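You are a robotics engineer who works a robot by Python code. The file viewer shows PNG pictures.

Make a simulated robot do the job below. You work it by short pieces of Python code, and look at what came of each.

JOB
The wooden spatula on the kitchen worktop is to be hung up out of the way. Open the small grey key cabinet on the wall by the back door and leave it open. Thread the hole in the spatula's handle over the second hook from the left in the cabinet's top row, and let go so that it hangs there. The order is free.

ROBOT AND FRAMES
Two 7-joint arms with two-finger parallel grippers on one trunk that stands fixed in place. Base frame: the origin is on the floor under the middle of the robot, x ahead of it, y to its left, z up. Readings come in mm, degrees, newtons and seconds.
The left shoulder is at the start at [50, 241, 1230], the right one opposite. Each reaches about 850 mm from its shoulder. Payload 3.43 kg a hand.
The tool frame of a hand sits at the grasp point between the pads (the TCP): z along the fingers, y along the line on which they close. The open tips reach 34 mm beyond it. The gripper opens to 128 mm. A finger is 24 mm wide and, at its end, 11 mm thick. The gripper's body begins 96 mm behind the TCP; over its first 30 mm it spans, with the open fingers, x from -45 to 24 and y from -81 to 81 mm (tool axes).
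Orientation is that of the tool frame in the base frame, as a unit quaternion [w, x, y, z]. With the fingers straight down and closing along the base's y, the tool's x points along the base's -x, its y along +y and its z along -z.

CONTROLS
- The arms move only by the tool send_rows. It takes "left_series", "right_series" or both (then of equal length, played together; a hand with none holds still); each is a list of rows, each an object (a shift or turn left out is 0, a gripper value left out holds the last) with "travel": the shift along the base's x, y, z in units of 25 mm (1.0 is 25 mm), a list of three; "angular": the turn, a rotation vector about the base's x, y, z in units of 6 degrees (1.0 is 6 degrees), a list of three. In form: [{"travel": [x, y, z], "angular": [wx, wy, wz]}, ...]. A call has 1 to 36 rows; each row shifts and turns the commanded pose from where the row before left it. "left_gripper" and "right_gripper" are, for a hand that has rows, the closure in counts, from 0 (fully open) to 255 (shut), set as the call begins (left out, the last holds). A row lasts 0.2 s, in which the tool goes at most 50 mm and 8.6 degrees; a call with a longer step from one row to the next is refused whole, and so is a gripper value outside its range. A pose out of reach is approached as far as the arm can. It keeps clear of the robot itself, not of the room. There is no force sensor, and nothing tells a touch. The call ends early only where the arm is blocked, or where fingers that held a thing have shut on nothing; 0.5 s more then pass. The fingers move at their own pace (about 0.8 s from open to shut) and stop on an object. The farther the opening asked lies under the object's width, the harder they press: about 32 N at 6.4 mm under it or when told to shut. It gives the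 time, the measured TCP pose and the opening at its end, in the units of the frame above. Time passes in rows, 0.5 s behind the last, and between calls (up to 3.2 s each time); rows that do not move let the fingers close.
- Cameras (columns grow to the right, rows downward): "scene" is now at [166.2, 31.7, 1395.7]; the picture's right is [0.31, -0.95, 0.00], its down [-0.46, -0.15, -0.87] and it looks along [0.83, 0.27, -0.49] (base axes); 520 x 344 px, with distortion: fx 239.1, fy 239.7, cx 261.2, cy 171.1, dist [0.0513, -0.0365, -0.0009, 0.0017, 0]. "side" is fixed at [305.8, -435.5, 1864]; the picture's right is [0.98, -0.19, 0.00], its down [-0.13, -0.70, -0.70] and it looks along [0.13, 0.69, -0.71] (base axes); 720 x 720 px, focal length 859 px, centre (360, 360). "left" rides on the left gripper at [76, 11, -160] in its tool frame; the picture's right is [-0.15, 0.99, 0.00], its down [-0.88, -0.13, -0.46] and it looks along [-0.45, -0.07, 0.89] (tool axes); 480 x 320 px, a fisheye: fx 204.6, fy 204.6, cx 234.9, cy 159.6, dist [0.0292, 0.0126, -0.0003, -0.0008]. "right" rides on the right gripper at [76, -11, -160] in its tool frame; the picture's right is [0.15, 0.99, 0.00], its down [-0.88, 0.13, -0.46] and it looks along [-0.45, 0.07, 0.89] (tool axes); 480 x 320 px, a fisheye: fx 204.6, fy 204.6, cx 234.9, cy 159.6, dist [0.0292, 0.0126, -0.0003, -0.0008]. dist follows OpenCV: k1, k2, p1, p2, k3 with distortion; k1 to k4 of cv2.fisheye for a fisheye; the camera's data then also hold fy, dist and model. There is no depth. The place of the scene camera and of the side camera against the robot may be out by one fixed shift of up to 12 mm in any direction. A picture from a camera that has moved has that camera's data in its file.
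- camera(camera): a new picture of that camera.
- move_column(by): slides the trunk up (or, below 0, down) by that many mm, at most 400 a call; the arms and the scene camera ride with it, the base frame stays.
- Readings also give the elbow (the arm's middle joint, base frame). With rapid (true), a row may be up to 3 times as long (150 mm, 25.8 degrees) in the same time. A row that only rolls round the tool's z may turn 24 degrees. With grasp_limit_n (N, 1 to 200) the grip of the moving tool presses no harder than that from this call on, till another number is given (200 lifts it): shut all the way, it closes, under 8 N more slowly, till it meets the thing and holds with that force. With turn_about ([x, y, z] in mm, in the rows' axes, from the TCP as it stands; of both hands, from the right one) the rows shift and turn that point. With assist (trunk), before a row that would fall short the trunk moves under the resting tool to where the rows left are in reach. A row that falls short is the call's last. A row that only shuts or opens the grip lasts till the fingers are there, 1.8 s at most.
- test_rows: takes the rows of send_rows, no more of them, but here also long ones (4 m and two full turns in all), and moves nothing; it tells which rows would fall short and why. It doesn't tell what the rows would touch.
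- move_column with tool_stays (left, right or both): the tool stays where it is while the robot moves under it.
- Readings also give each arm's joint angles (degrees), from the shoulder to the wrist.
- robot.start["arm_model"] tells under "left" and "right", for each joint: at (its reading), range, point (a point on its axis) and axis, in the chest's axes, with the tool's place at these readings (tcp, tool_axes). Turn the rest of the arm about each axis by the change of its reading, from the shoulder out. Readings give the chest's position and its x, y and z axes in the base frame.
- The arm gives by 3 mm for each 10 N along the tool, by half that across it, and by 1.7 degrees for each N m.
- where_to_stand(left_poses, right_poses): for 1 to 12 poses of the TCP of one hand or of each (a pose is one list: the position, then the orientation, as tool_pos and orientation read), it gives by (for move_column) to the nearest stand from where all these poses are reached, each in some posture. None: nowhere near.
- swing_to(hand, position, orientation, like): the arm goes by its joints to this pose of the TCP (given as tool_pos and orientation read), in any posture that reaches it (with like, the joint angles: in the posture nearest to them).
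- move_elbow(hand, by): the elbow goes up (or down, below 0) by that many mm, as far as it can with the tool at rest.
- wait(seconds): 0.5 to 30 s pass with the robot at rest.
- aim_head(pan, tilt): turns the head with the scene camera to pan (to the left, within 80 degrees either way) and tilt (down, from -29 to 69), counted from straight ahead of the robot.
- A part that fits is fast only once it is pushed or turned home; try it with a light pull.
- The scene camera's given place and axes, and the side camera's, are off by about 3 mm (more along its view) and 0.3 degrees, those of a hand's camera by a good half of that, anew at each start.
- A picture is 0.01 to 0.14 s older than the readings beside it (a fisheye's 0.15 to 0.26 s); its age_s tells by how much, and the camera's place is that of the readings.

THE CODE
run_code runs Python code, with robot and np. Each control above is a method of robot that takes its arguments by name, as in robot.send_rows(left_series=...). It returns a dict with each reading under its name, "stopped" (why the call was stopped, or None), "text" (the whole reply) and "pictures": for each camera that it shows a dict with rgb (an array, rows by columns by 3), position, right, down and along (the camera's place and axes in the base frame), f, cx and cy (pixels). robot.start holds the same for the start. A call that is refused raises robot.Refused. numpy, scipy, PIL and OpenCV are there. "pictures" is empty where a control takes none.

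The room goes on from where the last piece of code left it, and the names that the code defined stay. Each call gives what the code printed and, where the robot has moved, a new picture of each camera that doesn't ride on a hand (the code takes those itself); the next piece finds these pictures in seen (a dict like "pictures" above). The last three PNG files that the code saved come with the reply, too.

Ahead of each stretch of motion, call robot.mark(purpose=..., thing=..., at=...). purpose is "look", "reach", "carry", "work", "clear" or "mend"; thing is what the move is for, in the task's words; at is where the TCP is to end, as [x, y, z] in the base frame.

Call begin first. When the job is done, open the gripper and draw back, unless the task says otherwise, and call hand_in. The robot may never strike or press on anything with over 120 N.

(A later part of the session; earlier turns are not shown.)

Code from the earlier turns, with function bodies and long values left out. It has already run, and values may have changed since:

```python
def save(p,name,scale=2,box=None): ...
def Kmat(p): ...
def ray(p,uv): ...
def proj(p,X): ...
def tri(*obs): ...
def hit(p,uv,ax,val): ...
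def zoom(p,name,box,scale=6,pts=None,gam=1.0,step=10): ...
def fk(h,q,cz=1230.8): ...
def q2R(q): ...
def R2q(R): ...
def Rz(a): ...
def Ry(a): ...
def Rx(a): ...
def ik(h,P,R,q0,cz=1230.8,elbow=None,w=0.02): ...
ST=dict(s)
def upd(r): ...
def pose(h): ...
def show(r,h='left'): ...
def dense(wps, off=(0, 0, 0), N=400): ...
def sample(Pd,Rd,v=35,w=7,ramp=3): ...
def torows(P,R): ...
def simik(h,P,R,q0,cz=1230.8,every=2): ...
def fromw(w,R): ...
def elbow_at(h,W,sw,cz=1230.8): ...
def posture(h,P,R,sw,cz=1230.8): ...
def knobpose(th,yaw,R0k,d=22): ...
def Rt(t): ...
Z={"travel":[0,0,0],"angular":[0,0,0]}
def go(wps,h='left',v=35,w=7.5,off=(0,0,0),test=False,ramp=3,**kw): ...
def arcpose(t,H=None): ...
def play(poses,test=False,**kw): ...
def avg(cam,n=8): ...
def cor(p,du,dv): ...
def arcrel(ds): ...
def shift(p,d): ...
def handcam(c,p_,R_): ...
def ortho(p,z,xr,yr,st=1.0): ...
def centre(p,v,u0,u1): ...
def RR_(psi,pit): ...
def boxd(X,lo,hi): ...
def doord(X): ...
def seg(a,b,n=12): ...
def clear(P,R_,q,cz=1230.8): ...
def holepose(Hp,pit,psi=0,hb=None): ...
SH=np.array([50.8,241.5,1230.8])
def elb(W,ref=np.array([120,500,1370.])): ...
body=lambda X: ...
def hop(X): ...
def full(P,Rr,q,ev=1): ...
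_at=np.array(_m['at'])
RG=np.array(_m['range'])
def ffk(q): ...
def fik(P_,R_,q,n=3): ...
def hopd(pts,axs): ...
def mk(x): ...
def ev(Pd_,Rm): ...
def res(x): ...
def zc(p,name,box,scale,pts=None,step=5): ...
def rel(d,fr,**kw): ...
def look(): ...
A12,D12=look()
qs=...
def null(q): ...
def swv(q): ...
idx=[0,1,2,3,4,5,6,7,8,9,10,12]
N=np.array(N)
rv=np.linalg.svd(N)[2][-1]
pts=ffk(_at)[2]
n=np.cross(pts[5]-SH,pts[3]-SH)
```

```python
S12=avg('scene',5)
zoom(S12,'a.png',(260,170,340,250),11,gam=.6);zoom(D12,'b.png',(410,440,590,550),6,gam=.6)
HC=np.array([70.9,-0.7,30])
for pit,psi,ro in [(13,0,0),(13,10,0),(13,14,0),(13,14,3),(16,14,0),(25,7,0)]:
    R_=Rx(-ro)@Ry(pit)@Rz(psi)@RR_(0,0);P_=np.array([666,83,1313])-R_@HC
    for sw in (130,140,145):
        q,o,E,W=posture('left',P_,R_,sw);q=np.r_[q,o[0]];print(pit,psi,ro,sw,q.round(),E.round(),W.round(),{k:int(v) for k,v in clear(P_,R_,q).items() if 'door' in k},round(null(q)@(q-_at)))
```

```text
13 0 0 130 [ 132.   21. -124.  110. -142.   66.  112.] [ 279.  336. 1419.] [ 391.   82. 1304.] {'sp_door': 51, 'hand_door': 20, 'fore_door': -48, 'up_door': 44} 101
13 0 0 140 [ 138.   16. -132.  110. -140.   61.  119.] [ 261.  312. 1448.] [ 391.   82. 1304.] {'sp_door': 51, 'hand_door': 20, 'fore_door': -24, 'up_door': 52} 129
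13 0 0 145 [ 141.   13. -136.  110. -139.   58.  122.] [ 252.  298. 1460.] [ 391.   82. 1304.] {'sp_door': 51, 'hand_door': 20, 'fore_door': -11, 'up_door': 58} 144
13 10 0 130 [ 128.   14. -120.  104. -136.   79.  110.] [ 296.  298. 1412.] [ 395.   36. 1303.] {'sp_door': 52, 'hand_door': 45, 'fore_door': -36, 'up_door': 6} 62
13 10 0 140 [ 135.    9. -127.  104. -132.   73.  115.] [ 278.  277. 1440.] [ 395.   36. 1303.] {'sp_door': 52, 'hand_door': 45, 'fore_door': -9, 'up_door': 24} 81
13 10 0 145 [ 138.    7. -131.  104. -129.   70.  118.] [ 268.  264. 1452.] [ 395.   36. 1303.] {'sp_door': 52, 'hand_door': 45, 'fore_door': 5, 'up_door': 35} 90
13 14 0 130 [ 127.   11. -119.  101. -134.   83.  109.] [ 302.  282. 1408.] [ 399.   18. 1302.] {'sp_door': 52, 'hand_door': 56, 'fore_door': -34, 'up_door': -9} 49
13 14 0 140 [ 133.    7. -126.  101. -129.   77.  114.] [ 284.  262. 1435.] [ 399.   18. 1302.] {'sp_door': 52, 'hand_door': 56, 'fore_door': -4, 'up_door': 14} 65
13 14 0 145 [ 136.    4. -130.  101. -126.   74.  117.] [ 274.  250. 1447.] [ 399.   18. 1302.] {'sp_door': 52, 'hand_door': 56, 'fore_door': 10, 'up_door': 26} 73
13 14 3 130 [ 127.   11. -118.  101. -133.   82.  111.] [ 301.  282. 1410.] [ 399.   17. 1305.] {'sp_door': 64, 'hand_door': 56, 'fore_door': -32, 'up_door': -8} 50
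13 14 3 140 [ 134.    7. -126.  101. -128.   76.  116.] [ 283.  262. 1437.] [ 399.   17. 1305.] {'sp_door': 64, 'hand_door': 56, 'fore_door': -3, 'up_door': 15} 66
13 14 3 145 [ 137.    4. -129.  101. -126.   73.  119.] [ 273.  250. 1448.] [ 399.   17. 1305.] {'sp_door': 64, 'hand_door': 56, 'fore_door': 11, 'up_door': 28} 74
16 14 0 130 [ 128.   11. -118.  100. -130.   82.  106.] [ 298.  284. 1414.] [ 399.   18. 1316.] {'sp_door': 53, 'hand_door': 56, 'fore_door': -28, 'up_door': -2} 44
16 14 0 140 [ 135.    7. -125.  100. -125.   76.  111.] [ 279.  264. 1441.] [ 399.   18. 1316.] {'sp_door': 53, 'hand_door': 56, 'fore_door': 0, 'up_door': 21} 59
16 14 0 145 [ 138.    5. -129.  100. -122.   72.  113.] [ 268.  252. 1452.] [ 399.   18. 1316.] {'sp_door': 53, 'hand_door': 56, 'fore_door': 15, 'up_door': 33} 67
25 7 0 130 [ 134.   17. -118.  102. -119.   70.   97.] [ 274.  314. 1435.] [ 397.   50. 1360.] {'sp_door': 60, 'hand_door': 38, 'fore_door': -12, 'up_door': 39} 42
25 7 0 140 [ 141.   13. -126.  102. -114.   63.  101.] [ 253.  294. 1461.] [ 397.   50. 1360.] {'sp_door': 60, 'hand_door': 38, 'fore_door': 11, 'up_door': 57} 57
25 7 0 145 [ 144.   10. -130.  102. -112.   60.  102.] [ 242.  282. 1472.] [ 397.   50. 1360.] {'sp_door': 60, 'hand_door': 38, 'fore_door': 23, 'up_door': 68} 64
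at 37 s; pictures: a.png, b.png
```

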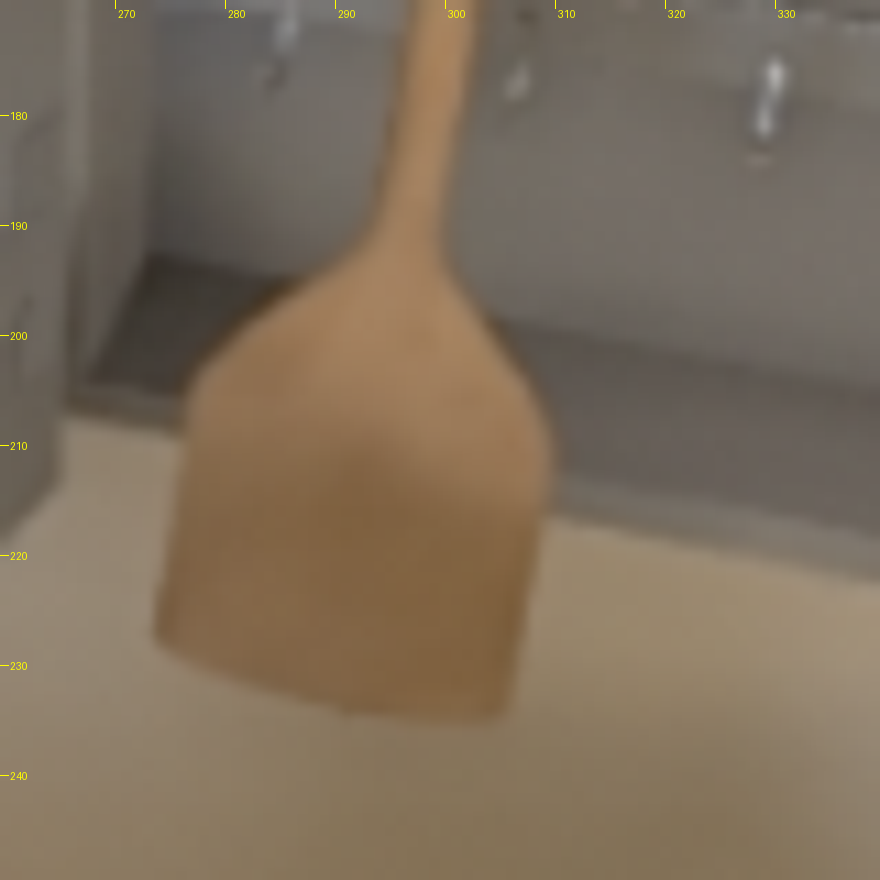

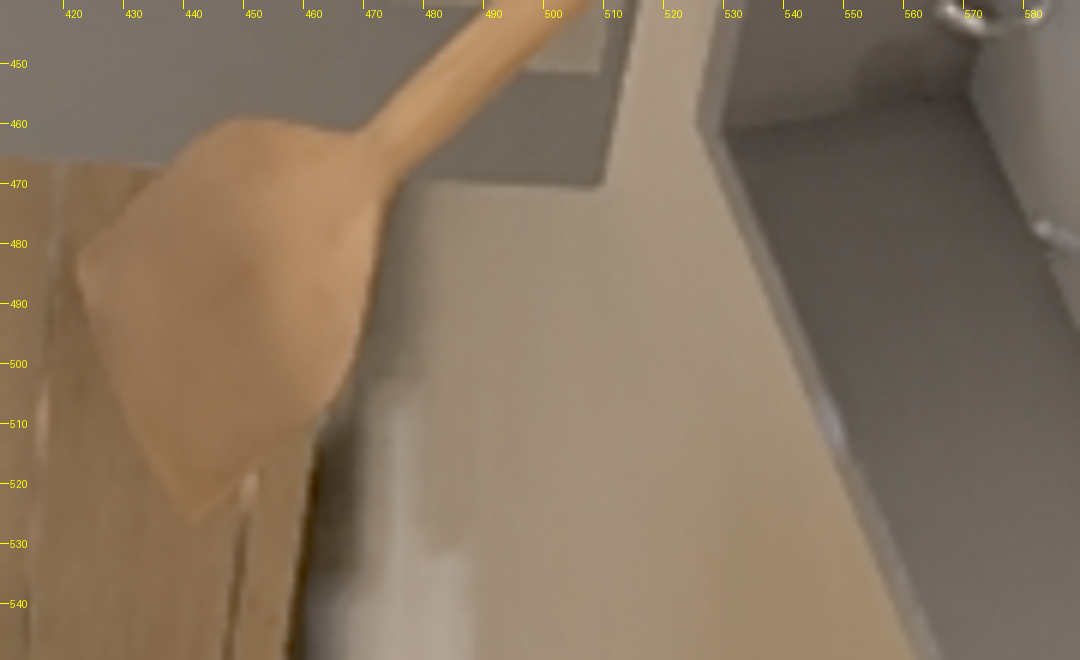

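```python
p12,R12=pose('left')
for a,b in [((273.7,228),(422,483.5)),((305.5,235),(441.5,526.5))]:
    X,e=tri((S12,a),(D12,b));print(X,e,R12.T@(X-p12))
print('floor',tri((S12,(267.5,204)),(D12,(529.5,461.5))),tri((S12,(273,192.7)),(D12,(570.5,455))))
def post(P_,R_,q):
    q=np.array(q,float);q=fik(P_,R_,q,8)[0]
    for _ in range(80):
        if q[0]>148 or q[2]<-125: q=fik(P_,R_,q-null(q)*.5)[0]
    return q
for G,pit,psi in [((624,83,1254),35,0),((624,83,1254),35,4),((649,83,1243),35,0),((649,83,1243),35,5),((649,83,1243),40,0),((649,83,1243),40,5),((649,83,1243),44,5),((649,83,1243),30,5)]:
    R_=RR_(psi,pit);P_=np.array(G)-29*R_[:,2];q=post(P_,R_,ST['left_joint angles'])
    print(G,pit,psi,q.round(),ffk(q)[2][3].round(),{k:int(v) for k,v in clear(P_,R_,q).items() if 'door' in k})
pts=ffk(np.array(ST['left_joint angles']))[2]
ax=seg(pts[3],pts[5],7);u=np.cross(pts[5]-pts[3],ax[3]-D12['position']);u/=np.linalg.norm(u)
zoom(D12,'a.png',(30,20,420,350),2.6,pts=proj(D12,np.vstack([ax,ax+38*u,ax-38*u,[[320,241,1377]]])),step=20)
```

```text
[ 479.47  110.68 1100.05] [0.8, 0.8] [-212.56  -27.39   24.45]
[ 487.47   55.62 1093.84] [0.1, 0.1] [-213.04   27.59   34.95]
floor (array([ 632.34,  167.71, 1030.36]), [0.4, 0.4]) (array([ 685.5 ,  168.25, 1029.94]), [0.5, 0.5])
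(624, 83, 1254) 35 0 [ 144.   18. -125.   99.  -98.   55.   83.] [ 237.  324. 1465.] {'sp_door': 68, 'hand_door': 19, 'fore_door': 17, 'up_door': 80}
(624, 83, 1254) 35 4 [ 144.   16. -125.   97.  -97.   59.   86.] [ 240.  310. 1468.] {'sp_door': 74, 'hand_door': 26, 'fore_door': 23, 'up_door': 74}
(649, 83, 1243) 35 0 [ 139.   18. -125.   94. -100.   54.   82.] [ 255.  319. 1452.] {'sp_door': 61, 'hand_door': 12, 'fore_door': 4, 'up_door': 61}
(649, 83, 1243) 35 5 [ 139.   14. -125.   92.  -99.   58.   86.] [ 258.  301. 1455.] {'sp_door': 69, 'hand_door': 22, 'fore_door': 11, 'up_door': 53}
(649, 83, 1243) 40 0 [ 140.   16. -125.   89.  -90.   55.   73.] [ 255.  312. 1454.] {'sp_door': 64, 'hand_door': 10, 'fore_door': 13, 'up_door': 58}
(649, 83, 1243) 40 5 [ 139.   13. -125.   87.  -90.   59.   77.] [ 258.  296. 1456.] {'sp_door': 73, 'hand_door': 19, 'fore_door': 18, 'up_door': 51}
(649, 83, 1243) 44 5 [ 139.   12. -125.   82.  -83.   60.   71.] [ 260.  290. 1455.] {'sp_door': 76, 'hand_door': 17, 'fore_door': 22, 'up_door': 48}
(649, 83, 1243) 30 5 [ 139.   15. -125.   97. -108.   59.   94.] [ 259.  305. 1452.] {'sp_door': 66, 'hand_door': 24, 'fore_door': 3, 'up_door': 52}
at 37 s; pictures: a.png
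```

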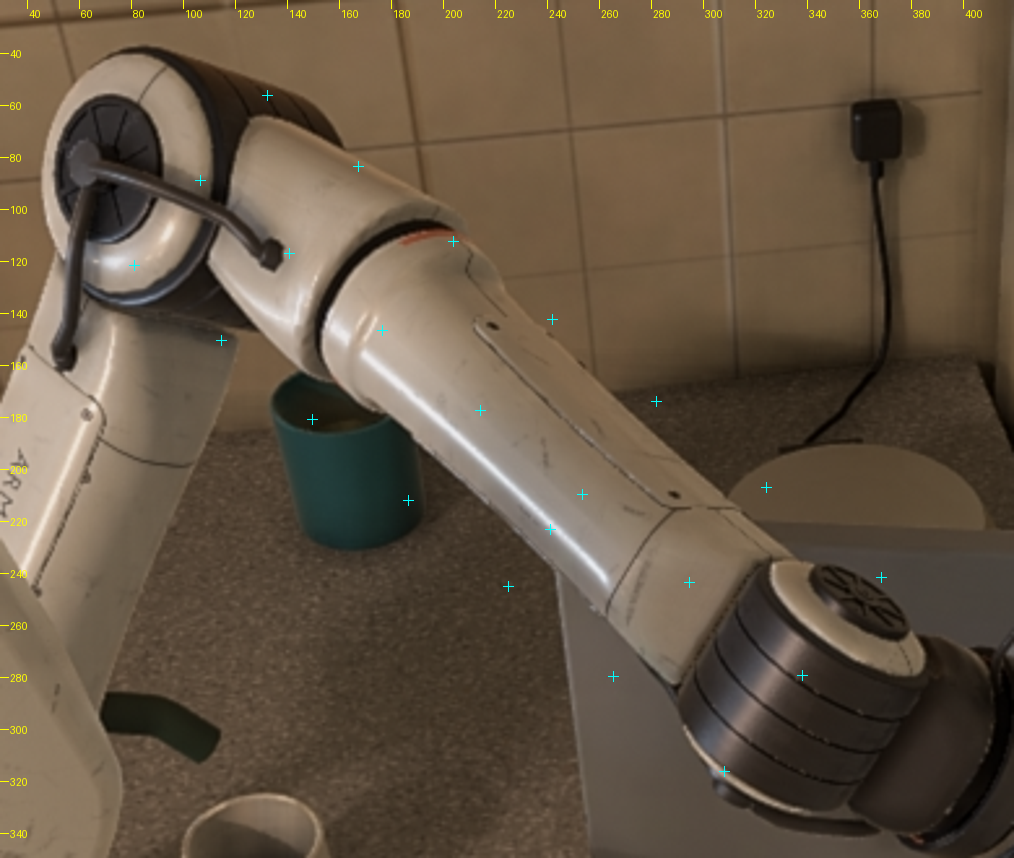

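```python
robot.mark(purpose="work",thing="spatula's hole over the second hook of the top row",at=[625,82,1261])
def steps(ds,**kw):
    r=robot.send_rows(left_series=[{"travel":[float(x)/25 for x in d[:3]],"angular":[float(x)/6 for x in (d[3:] if len(d)>3 else (0,0,0))]} for d in ds],**kw);show(r);return r
r=steps([(1.6,-0.8,-1.1),(2.5,-0.5,-1.8),(3,0,-2.15),(3,0,-2.15),(2.4,0,-2.1),(1.5,0,-1.3)])
A13,D13=look()
```

```text
stopped None t 38.3
{'left_tool_pos': [593.1, 82.9, 1278.9], 'left_orientation': [0.003, 0.886, -0.002, 0.463], 'left_finger_gap': 10.9, 'left_joint angles': [144.6, 19.2, -124.0, 99.4, -96.9, 56.1, 82.4], 'left_elbow': [231.0, 325.4, 1466.5], "left joints allow a turn about the tool's z of": [250.0, -90.0]} [0.7, 0.0, 1230.3]
{'sp_door': 69, 'hand_door': 20, 'fore_door': 22, 'up_door': 86, 'sp_body': 339, 'hand_body': 254}
at 38 s; pictures: scene, side, a.png, b.png
```

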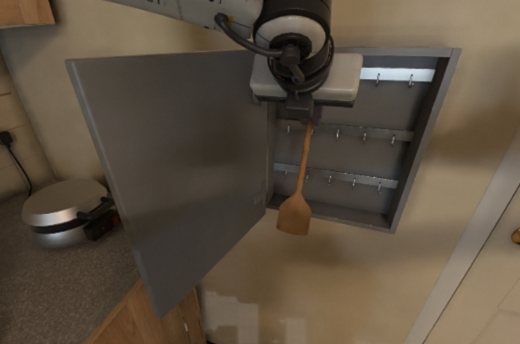

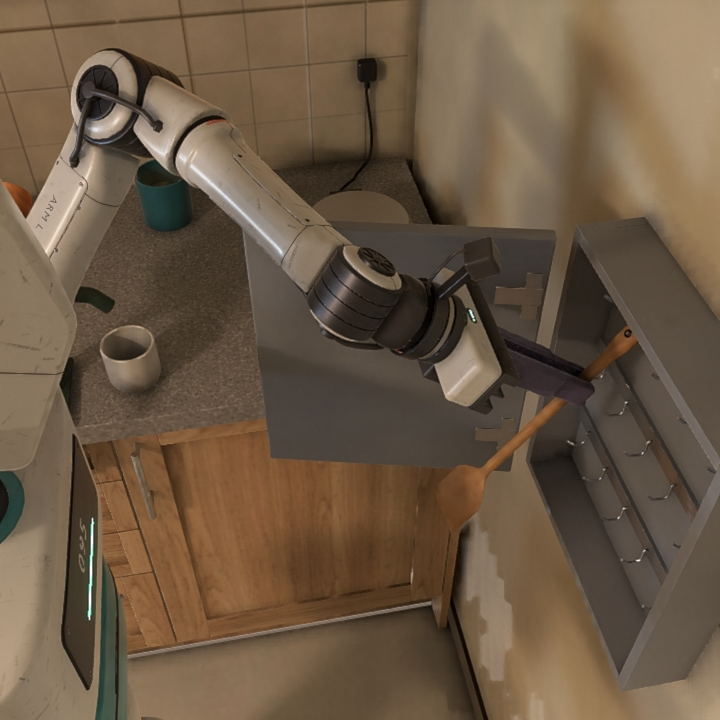

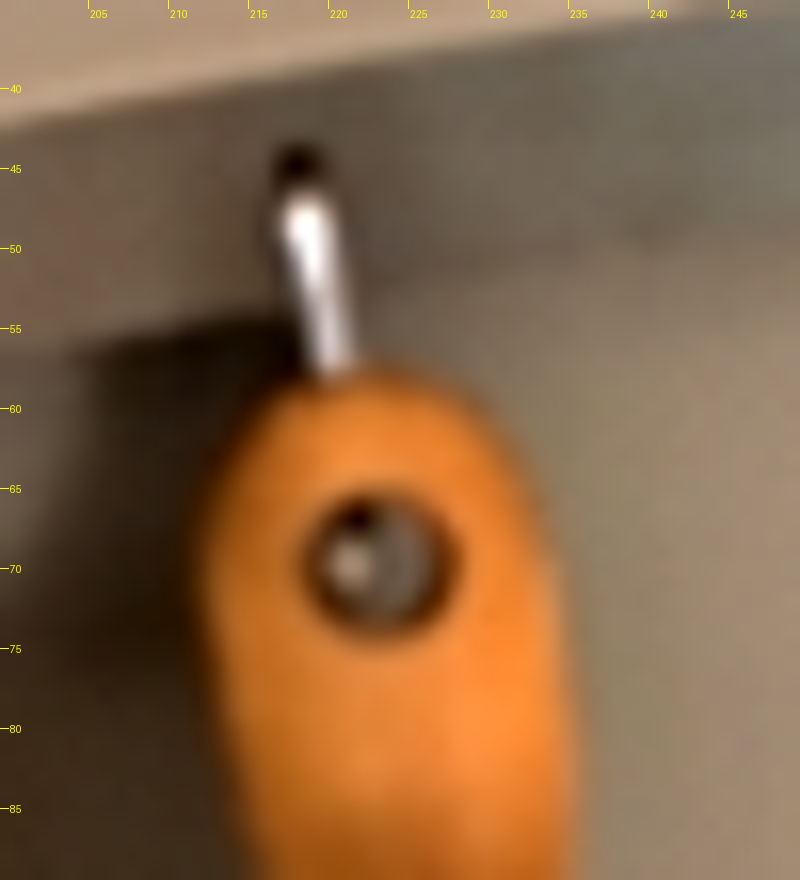

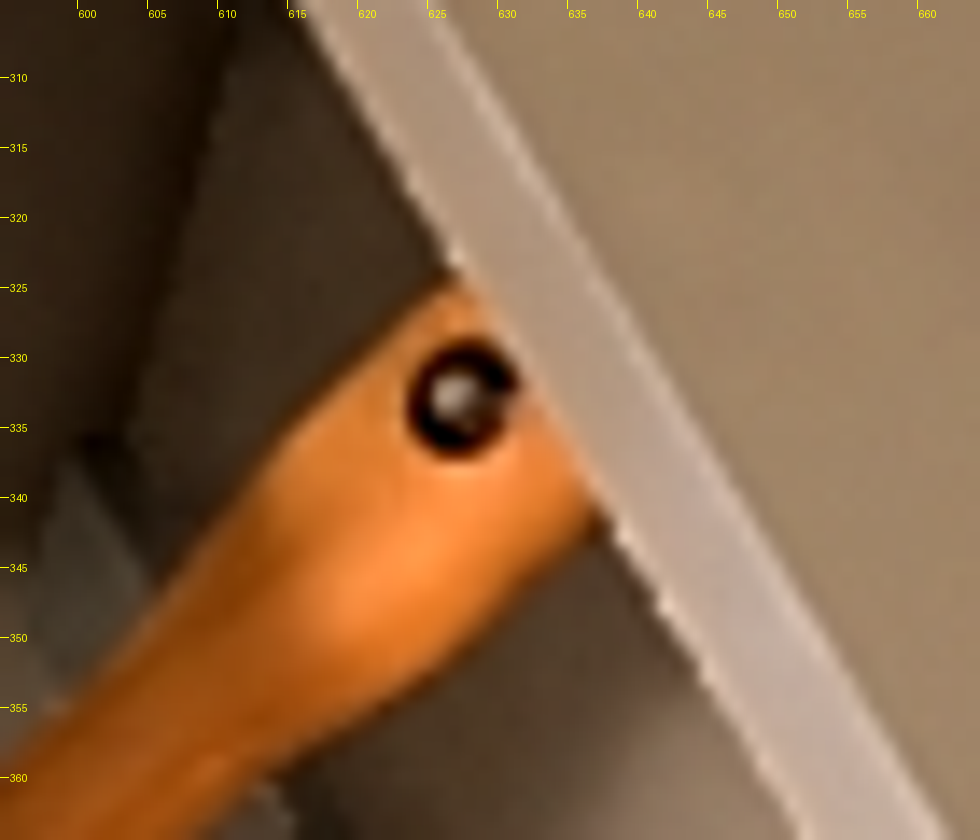

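```python
def gp(hx,hz,pit): return np.array([hx-70.9*np.sin(np.radians(pit)),0,hz-70.9*np.cos(np.radians(pit))])
G=[gp(657.3,1321,35),gp(659.8,1318.7,35),gp(662.4,1316.4,35),gp(663.4,1315.6,33),gp(664.2,1315,30),gp(664.8,1314.6,27),gp(665,1314.4,25)]
ds=np.diff(G,axis=0);ds[0,1]=.7;ds[1,1]=.5;print(ds)
r=steps(ds,grasp_limit_n=4)
A14,D14=look();save(A14,'l.png')
```

```text
[[ 2.5   0.7  -2.3 ]
 [ 2.6   0.5  -2.3 ]
 [ 3.05  0.   -2.18]
 [ 3.96  0.   -2.54]
 [ 3.86  0.   -2.17]
 [ 2.42  0.   -1.28]]
stopped None t 39.8
{'left_tool_pos': [611.7, 83.5, 1266.4], 'left_orientation': [0.001, 0.886, -0.001, 0.464], 'left_finger_gap': 11.7, 'left_joint angles': [141.8, 18.4, -124.9, 97.0, -98.9, 54.5, 82.4], 'left_elbow': [243.1, 322.8, 1457.3], "left joints allow a turn about the tool's z of": [250.0, -90.0]} [0.7, -0.1, 1230.3]
{'sp_door': 64, 'hand_door': 15, 'fore_door': 11, 'up_door': 72, 'sp_body': 358, 'hand_body': 273}
at 40 s; pictures: scene, side, a.png, b.png, l.png
```

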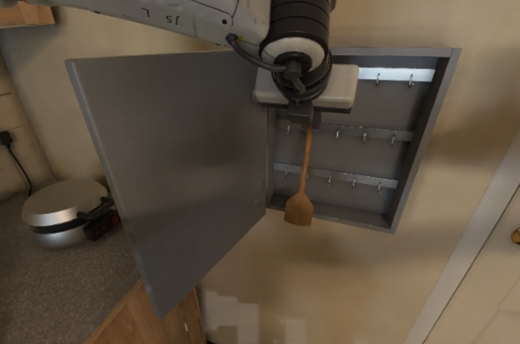

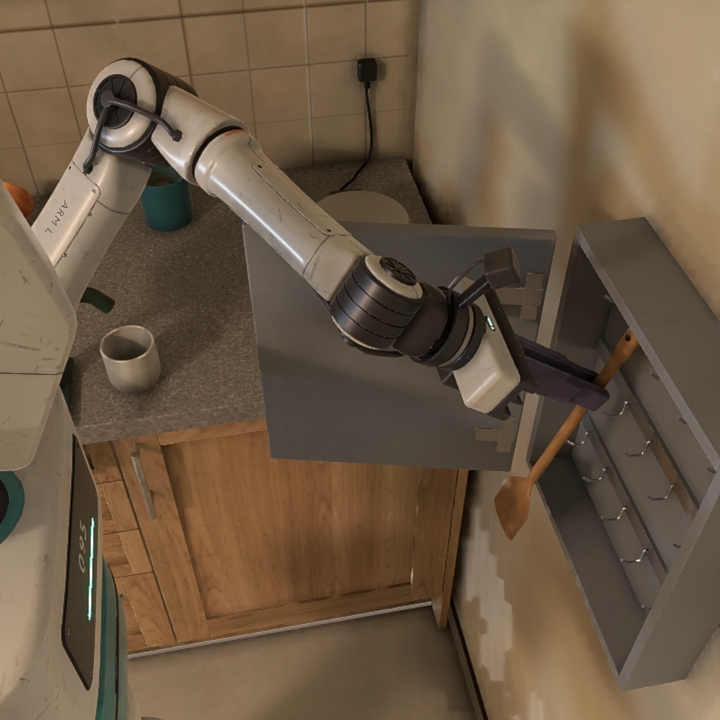

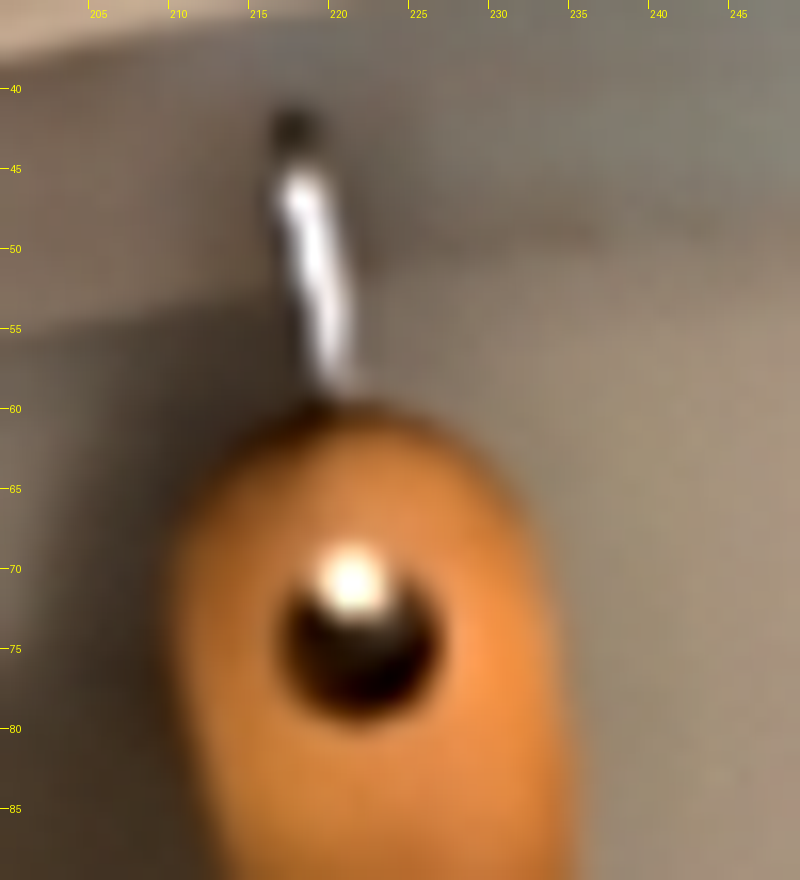

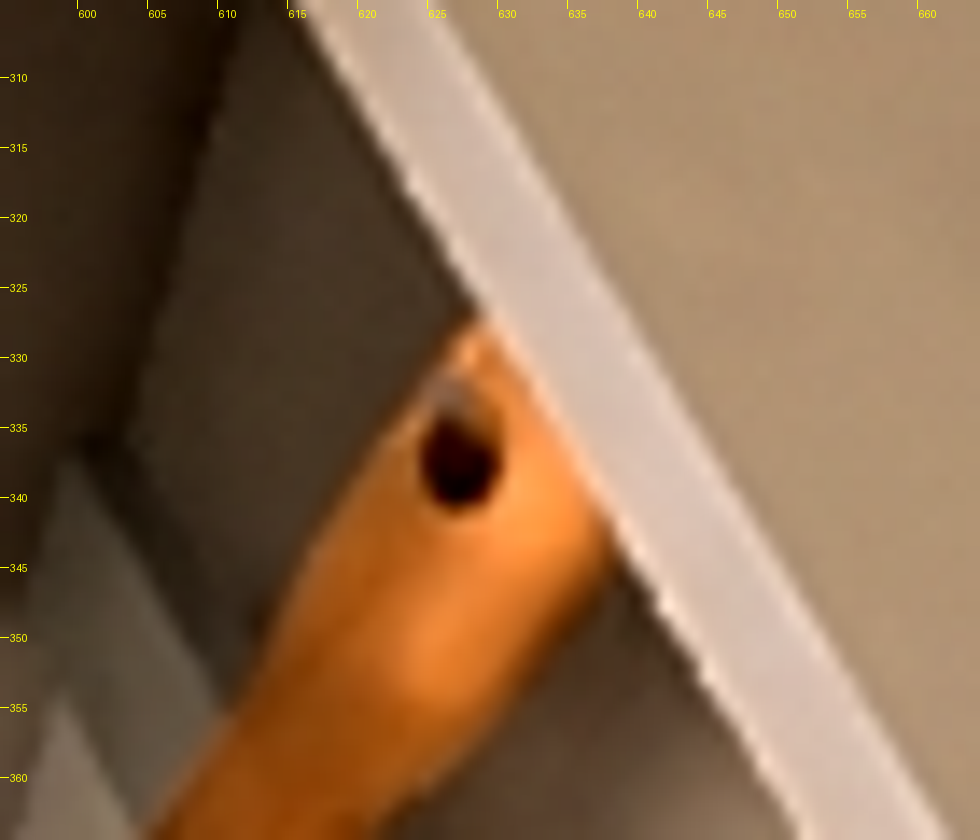

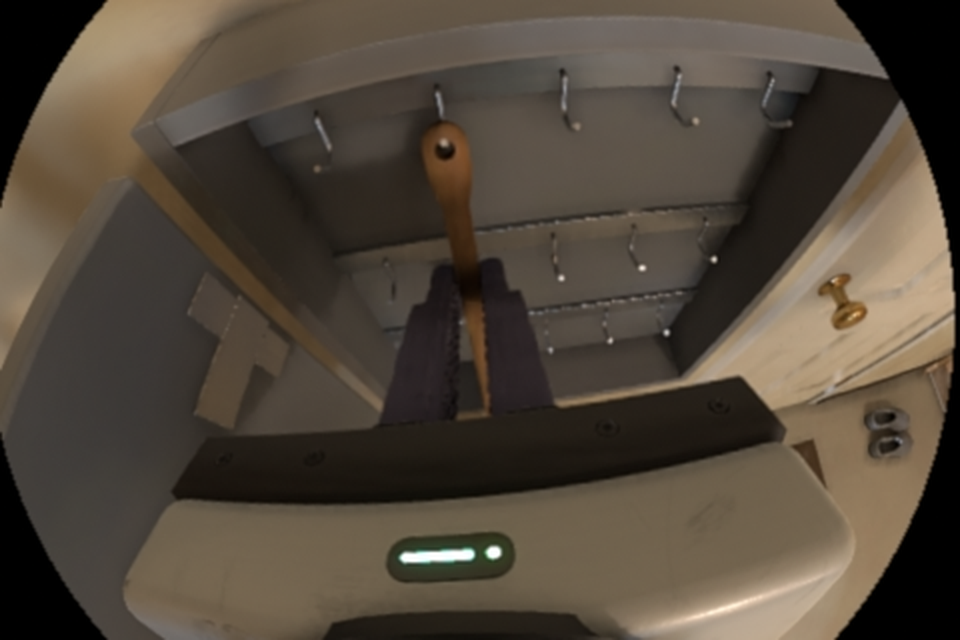

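```python
p14,R14=pose('left');S14=avg('scene',4)
F,e=tri((A14,(222,74.8)),(D14,(627.4,337)));T_,e2=tri((A14,(221.5,70.8)),(D14,(626.8,332.9)));print(F,e,T_,e2)
Nk,e=tri((S14,(302,191)),(D14,(530,479)));print(Nk,e,np.degrees(np.arctan2(F[0]+4-Nk[0],F[2]-1.3-Nk[2])))
print('root',hit(A14,(217.8,42.7),0,680.5),'grasp',p14+29*R14[:,2])
zoom(D14,'a.png',(480,310,660,550),4.5,gam=.7);zoom(A14,'b.png',(140,20,410,170),4.5,gam=.7)
for uv in [(383,37),(381.5,54),(386.5,62),(393.5,62.3)]: print(hit(A14,uv,1,T_[1]-3*53.1))
```

```text
[ 657.04   83.7  1315.71] [0.7, 0.7] [ 654.83   83.29 1321.57] [0.6, 0.6]
[ 591.02   81.54 1115.49] [1.0, 1.0] 19.392967419175612
root [ 680.5    83.74 1333.17] grasp [ 635.54   83.42 1249.88]
[ 684.82  -76.01 1330.28]
[ 677.59  -76.01 1314.42]
[ 666.54  -76.01 1312.73]
[ 658.03  -76.01 1319.15]
at 40 s; pictures: a.png, b.png
```

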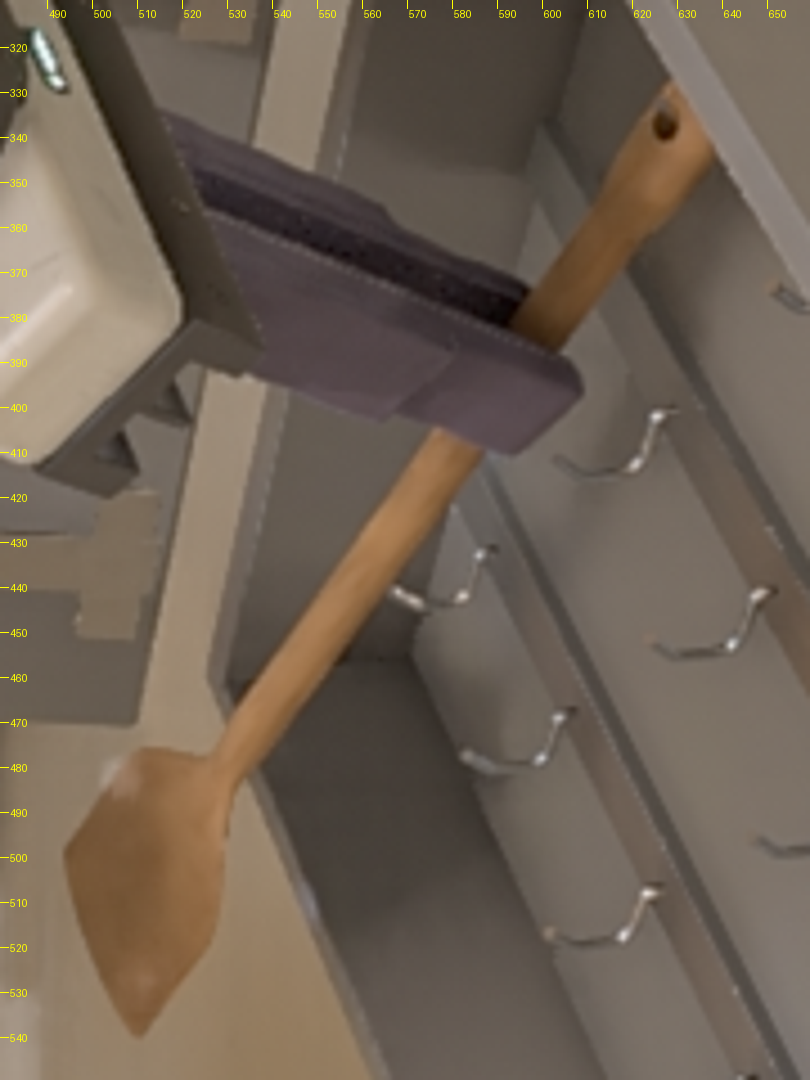

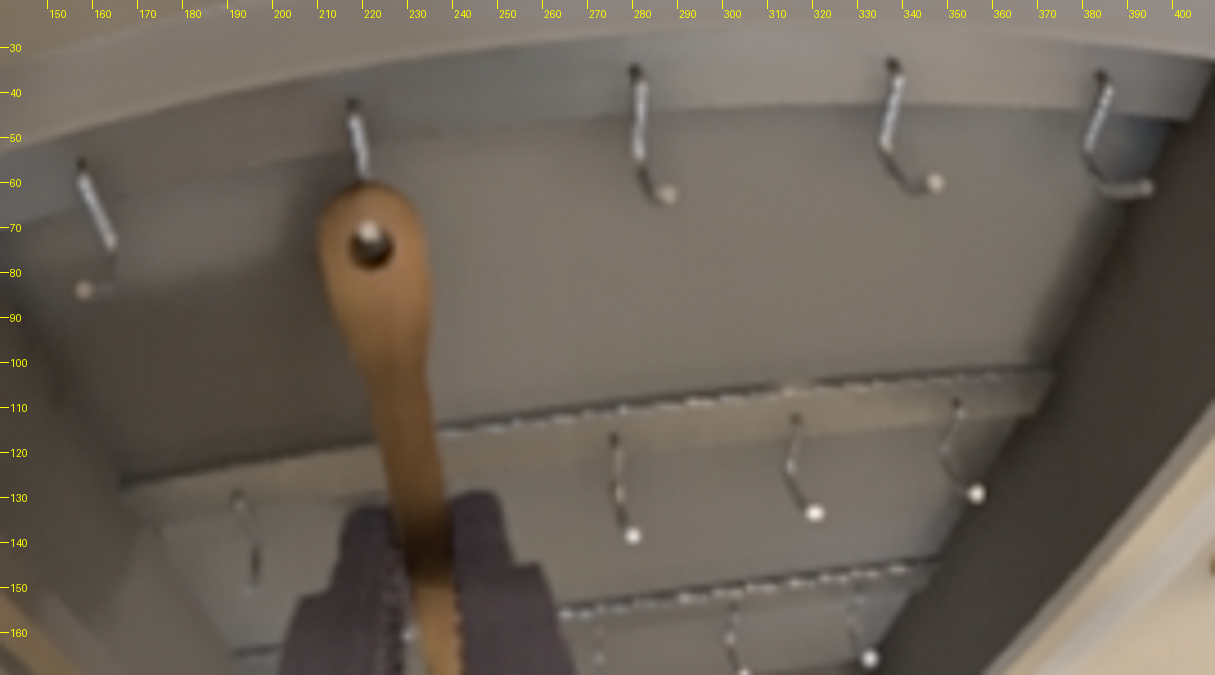

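```python
r=steps([(0,0,0),(0,0,0),(1.8,0,-.9,0,0,.5),(2.2,0,-.7,0,0,.6),(2,-.3,-.3,0,0,.6),(1.5,-.3,0,0,0,.3)],grasp_limit_n=22,turn_about=[float(x) for x in 29*R14[:,2]])
A15,D15=look();zoom(D15,'c.png',(480,310,660,550),4.5,gam=.7)
```

```text
stopped None t 41.3
{'left_tool_pos': [618.2, 82.2, 1264.7], 'left_orientation': [-0.006, 0.885, 0.014, 0.465], 'left_finger_gap': 11.1, 'left_joint angles': [140.9, 16.3, -125.1, 94.7, -99.0, 55.8, 83.9], 'left_elbow': [252.2, 311.5, 1454.2], "left joints allow a turn about the tool's z of": [250.0, -90.0]} [0.4, -0.1, 1230.3]
{'sp_door': 66, 'hand_door': 17, 'fore_door': 12, 'up_door': 64, 'sp_body': 364, 'hand_body': 279}
at 41 s; pictures: scene, side, a.png, b.png, c.png
```

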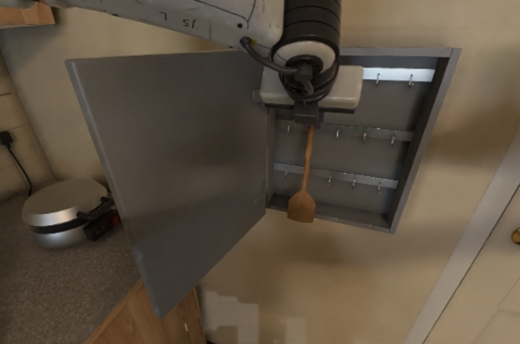

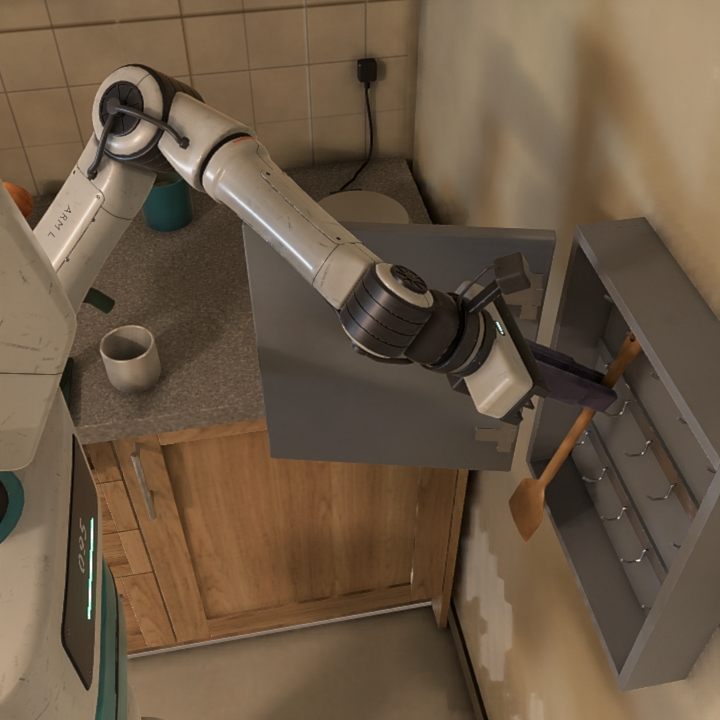

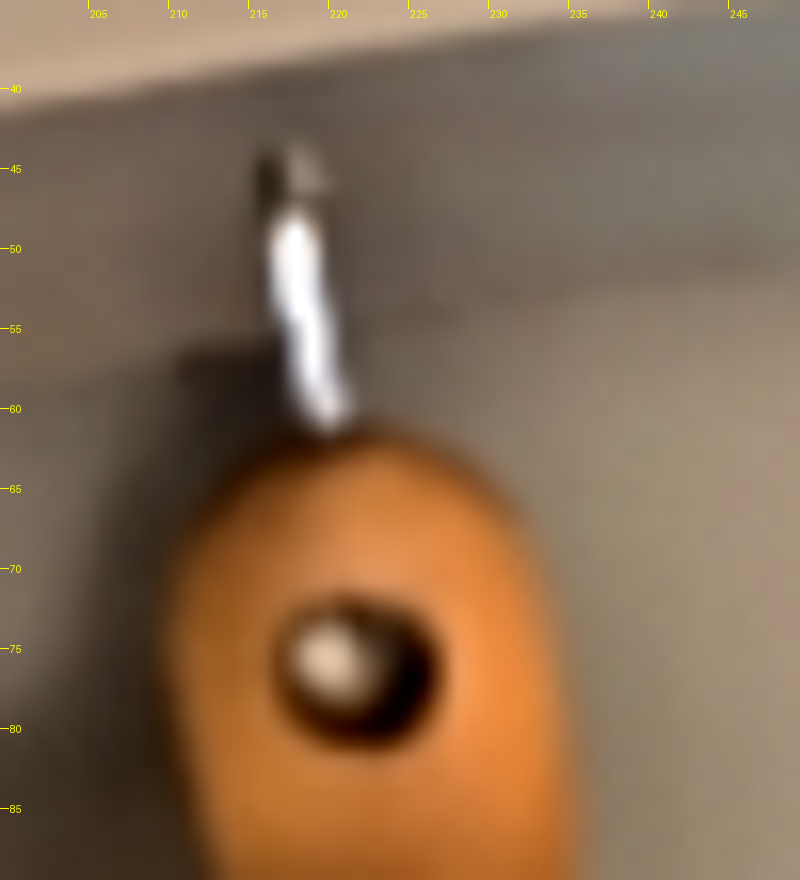

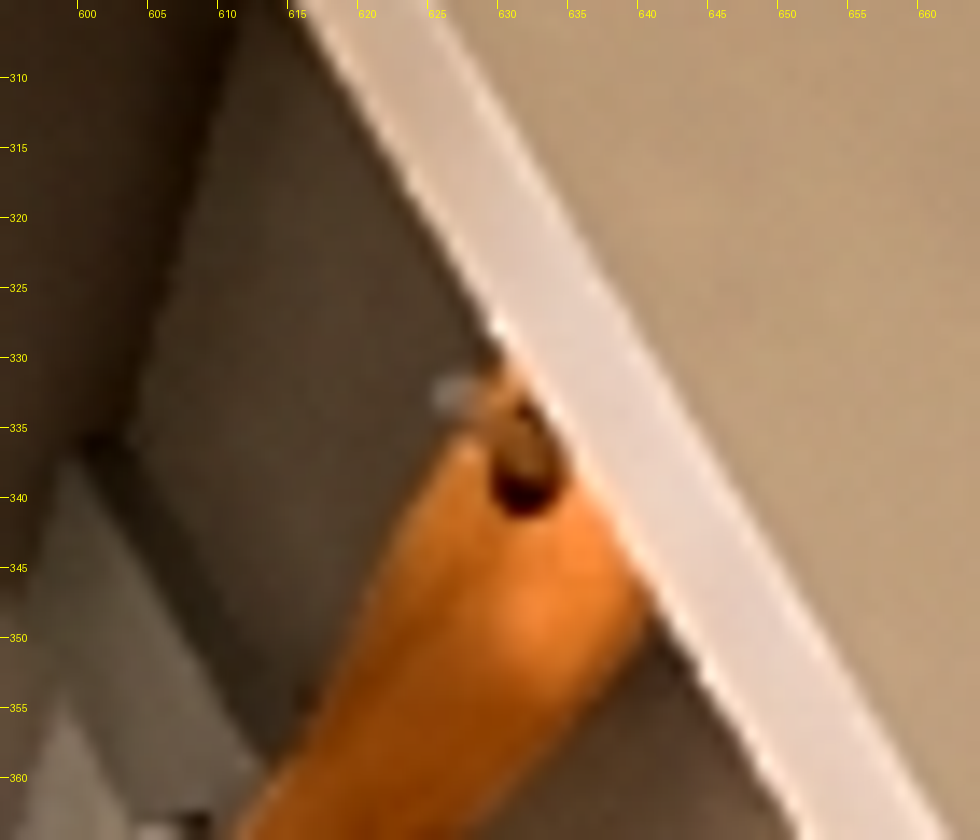

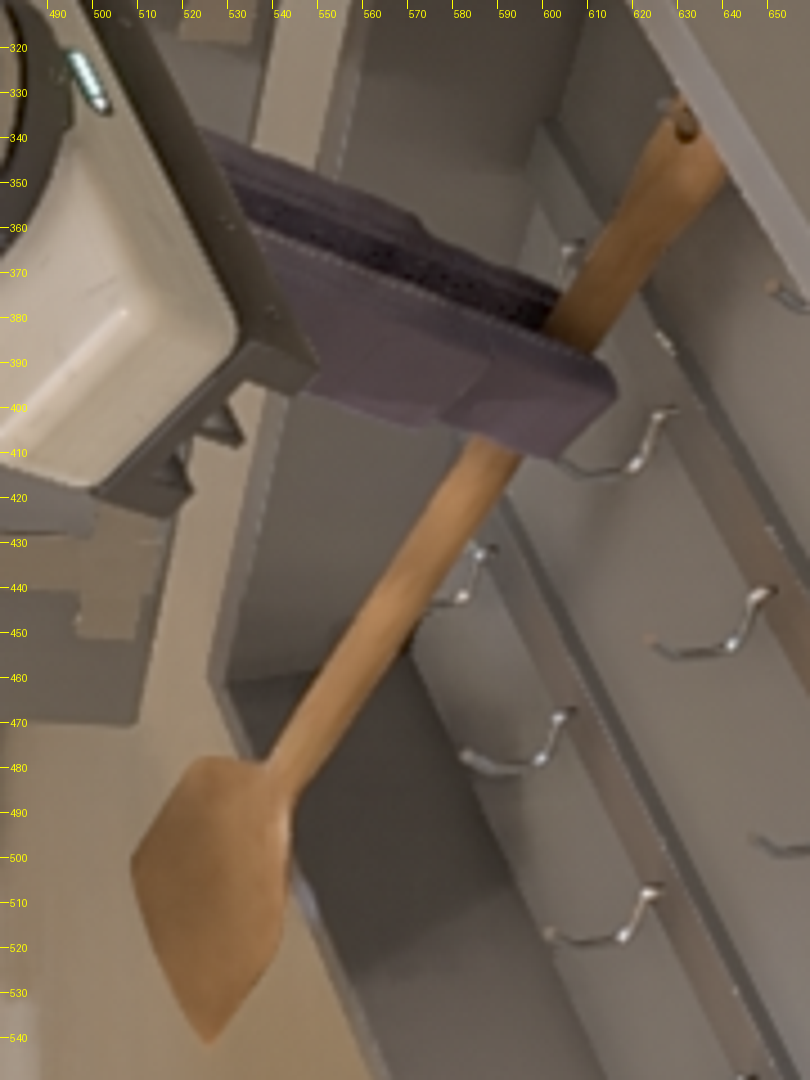

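```python
p15,R15=pose('left')
r=steps([(1.5,.4,-.1,0,0,.3),(2,.3,-.4,0,0,.4),(1.5,0,-.3,0,0,.3)],turn_about=[float(x) for x in 29*R15[:,2]])
A16,D16=look();zoom(D16,'c.png',(480,310,660,550),4.5,gam=.7)
```

```text
stopped None t 42.2
{'left_tool_pos': [624.4, 81.4, 1261.8], 'left_orientation': [-0.012, 0.886, 0.025, 0.463], 'left_finger_gap': 11.1, 'left_joint angles': [140.0, 15.1, -125.1, 92.6, -98.5, 56.4, 83.7], 'left_elbow': [255.7, 305.8, 1453.9], "left joints allow a turn about the tool's z of": [250.0, -90.0]} [0.4, -0.1, 1230.3]
{'sp_door': 67, 'hand_door': 19, 'fore_door': 12, 'up_door': 57, 'sp_body': 369, 'hand_body': 284}
at 42 s; pictures: scene, side, a.png, b.png, c.png
```

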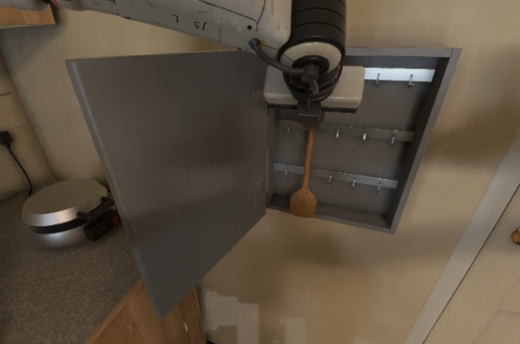

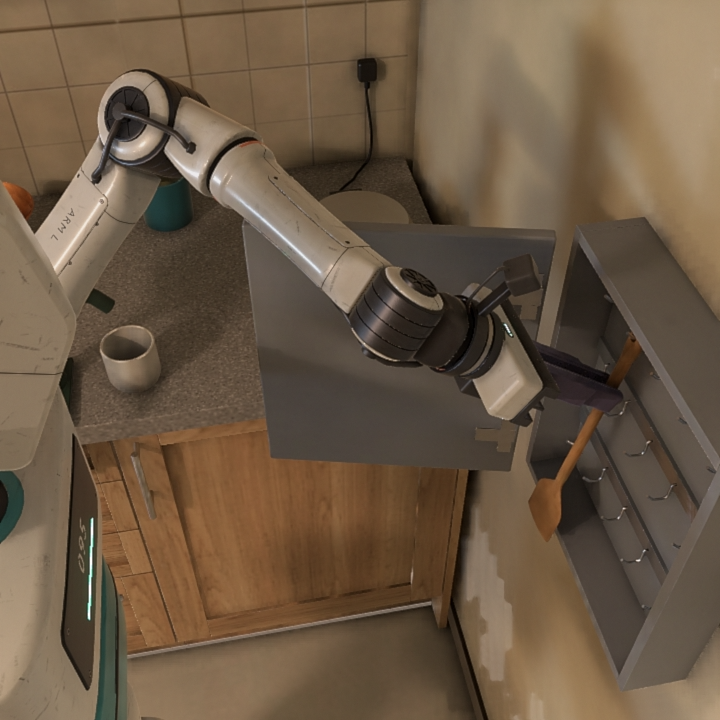

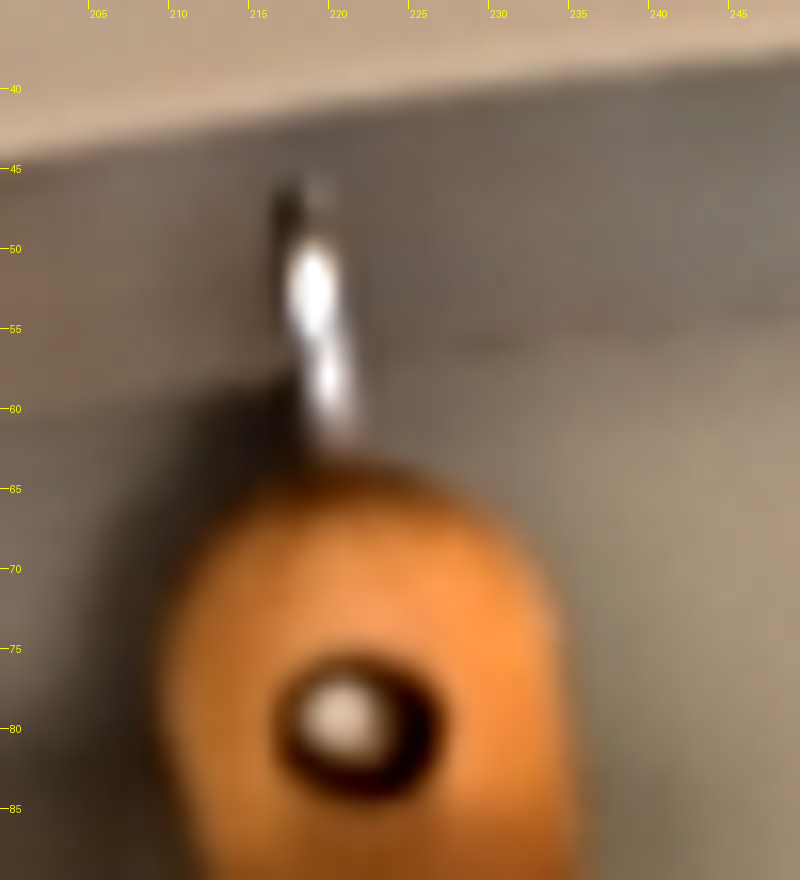

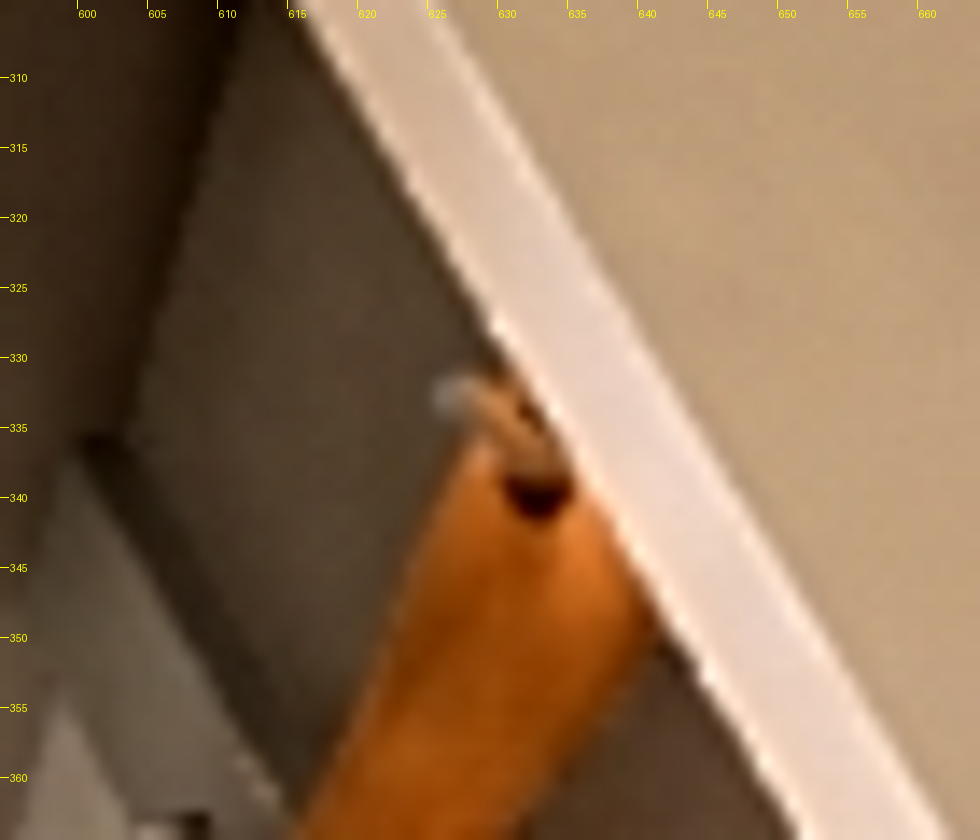

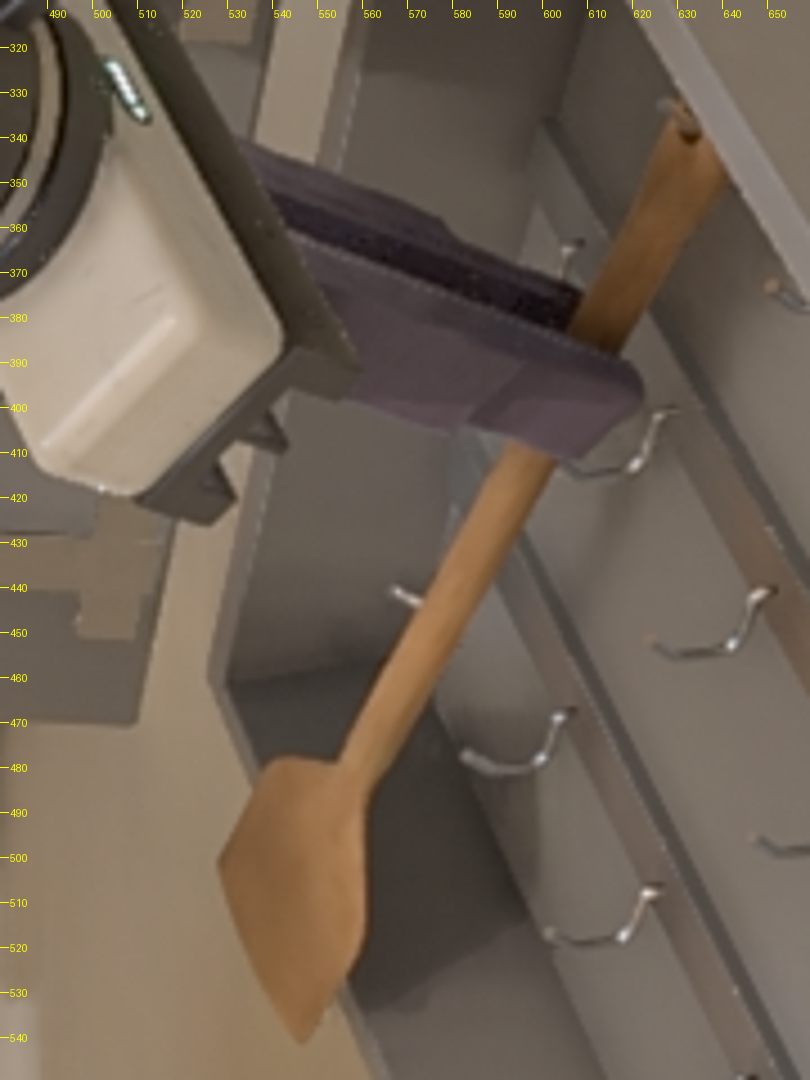

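```python
p16,R16=pose('left');END=p16+np.array([-135,-25,70])
robot.mark(purpose="clear",thing="wooden spatula",at=[float(x) for x in END])
r=robot.send_rows(left_series=[Z],left_gripper=160,grasp_limit_n=200);show(r)
A17,D17=look();zoom(D17,'c.png',(480,310,660,550),4.5,gam=.7);save(A17,'a.png')
```

```text
stopped None t 43.2
{'left_tool_pos': [624.4, 81.4, 1261.6], 'left_orientation': [-0.012, 0.886, 0.025, 0.463], 'left_finger_gap': 48.2, 'left_joint angles': [140.0, 15.2, -125.1, 92.7, -98.5, 56.4, 83.8], 'left_elbow': [254.6, 307.1, 1456.9], "left joints allow a turn about the tool's z of": [250.0, -90.0]} [0.6, 0.0, 1230.3]
{'sp_door': 67, 'hand_door': 19, 'fore_door': 11, 'up_door': 57, 'sp_body': 369, 'hand_body': 284}
at 43 s; pictures: scene, side, b.png, c.png, a.png
```

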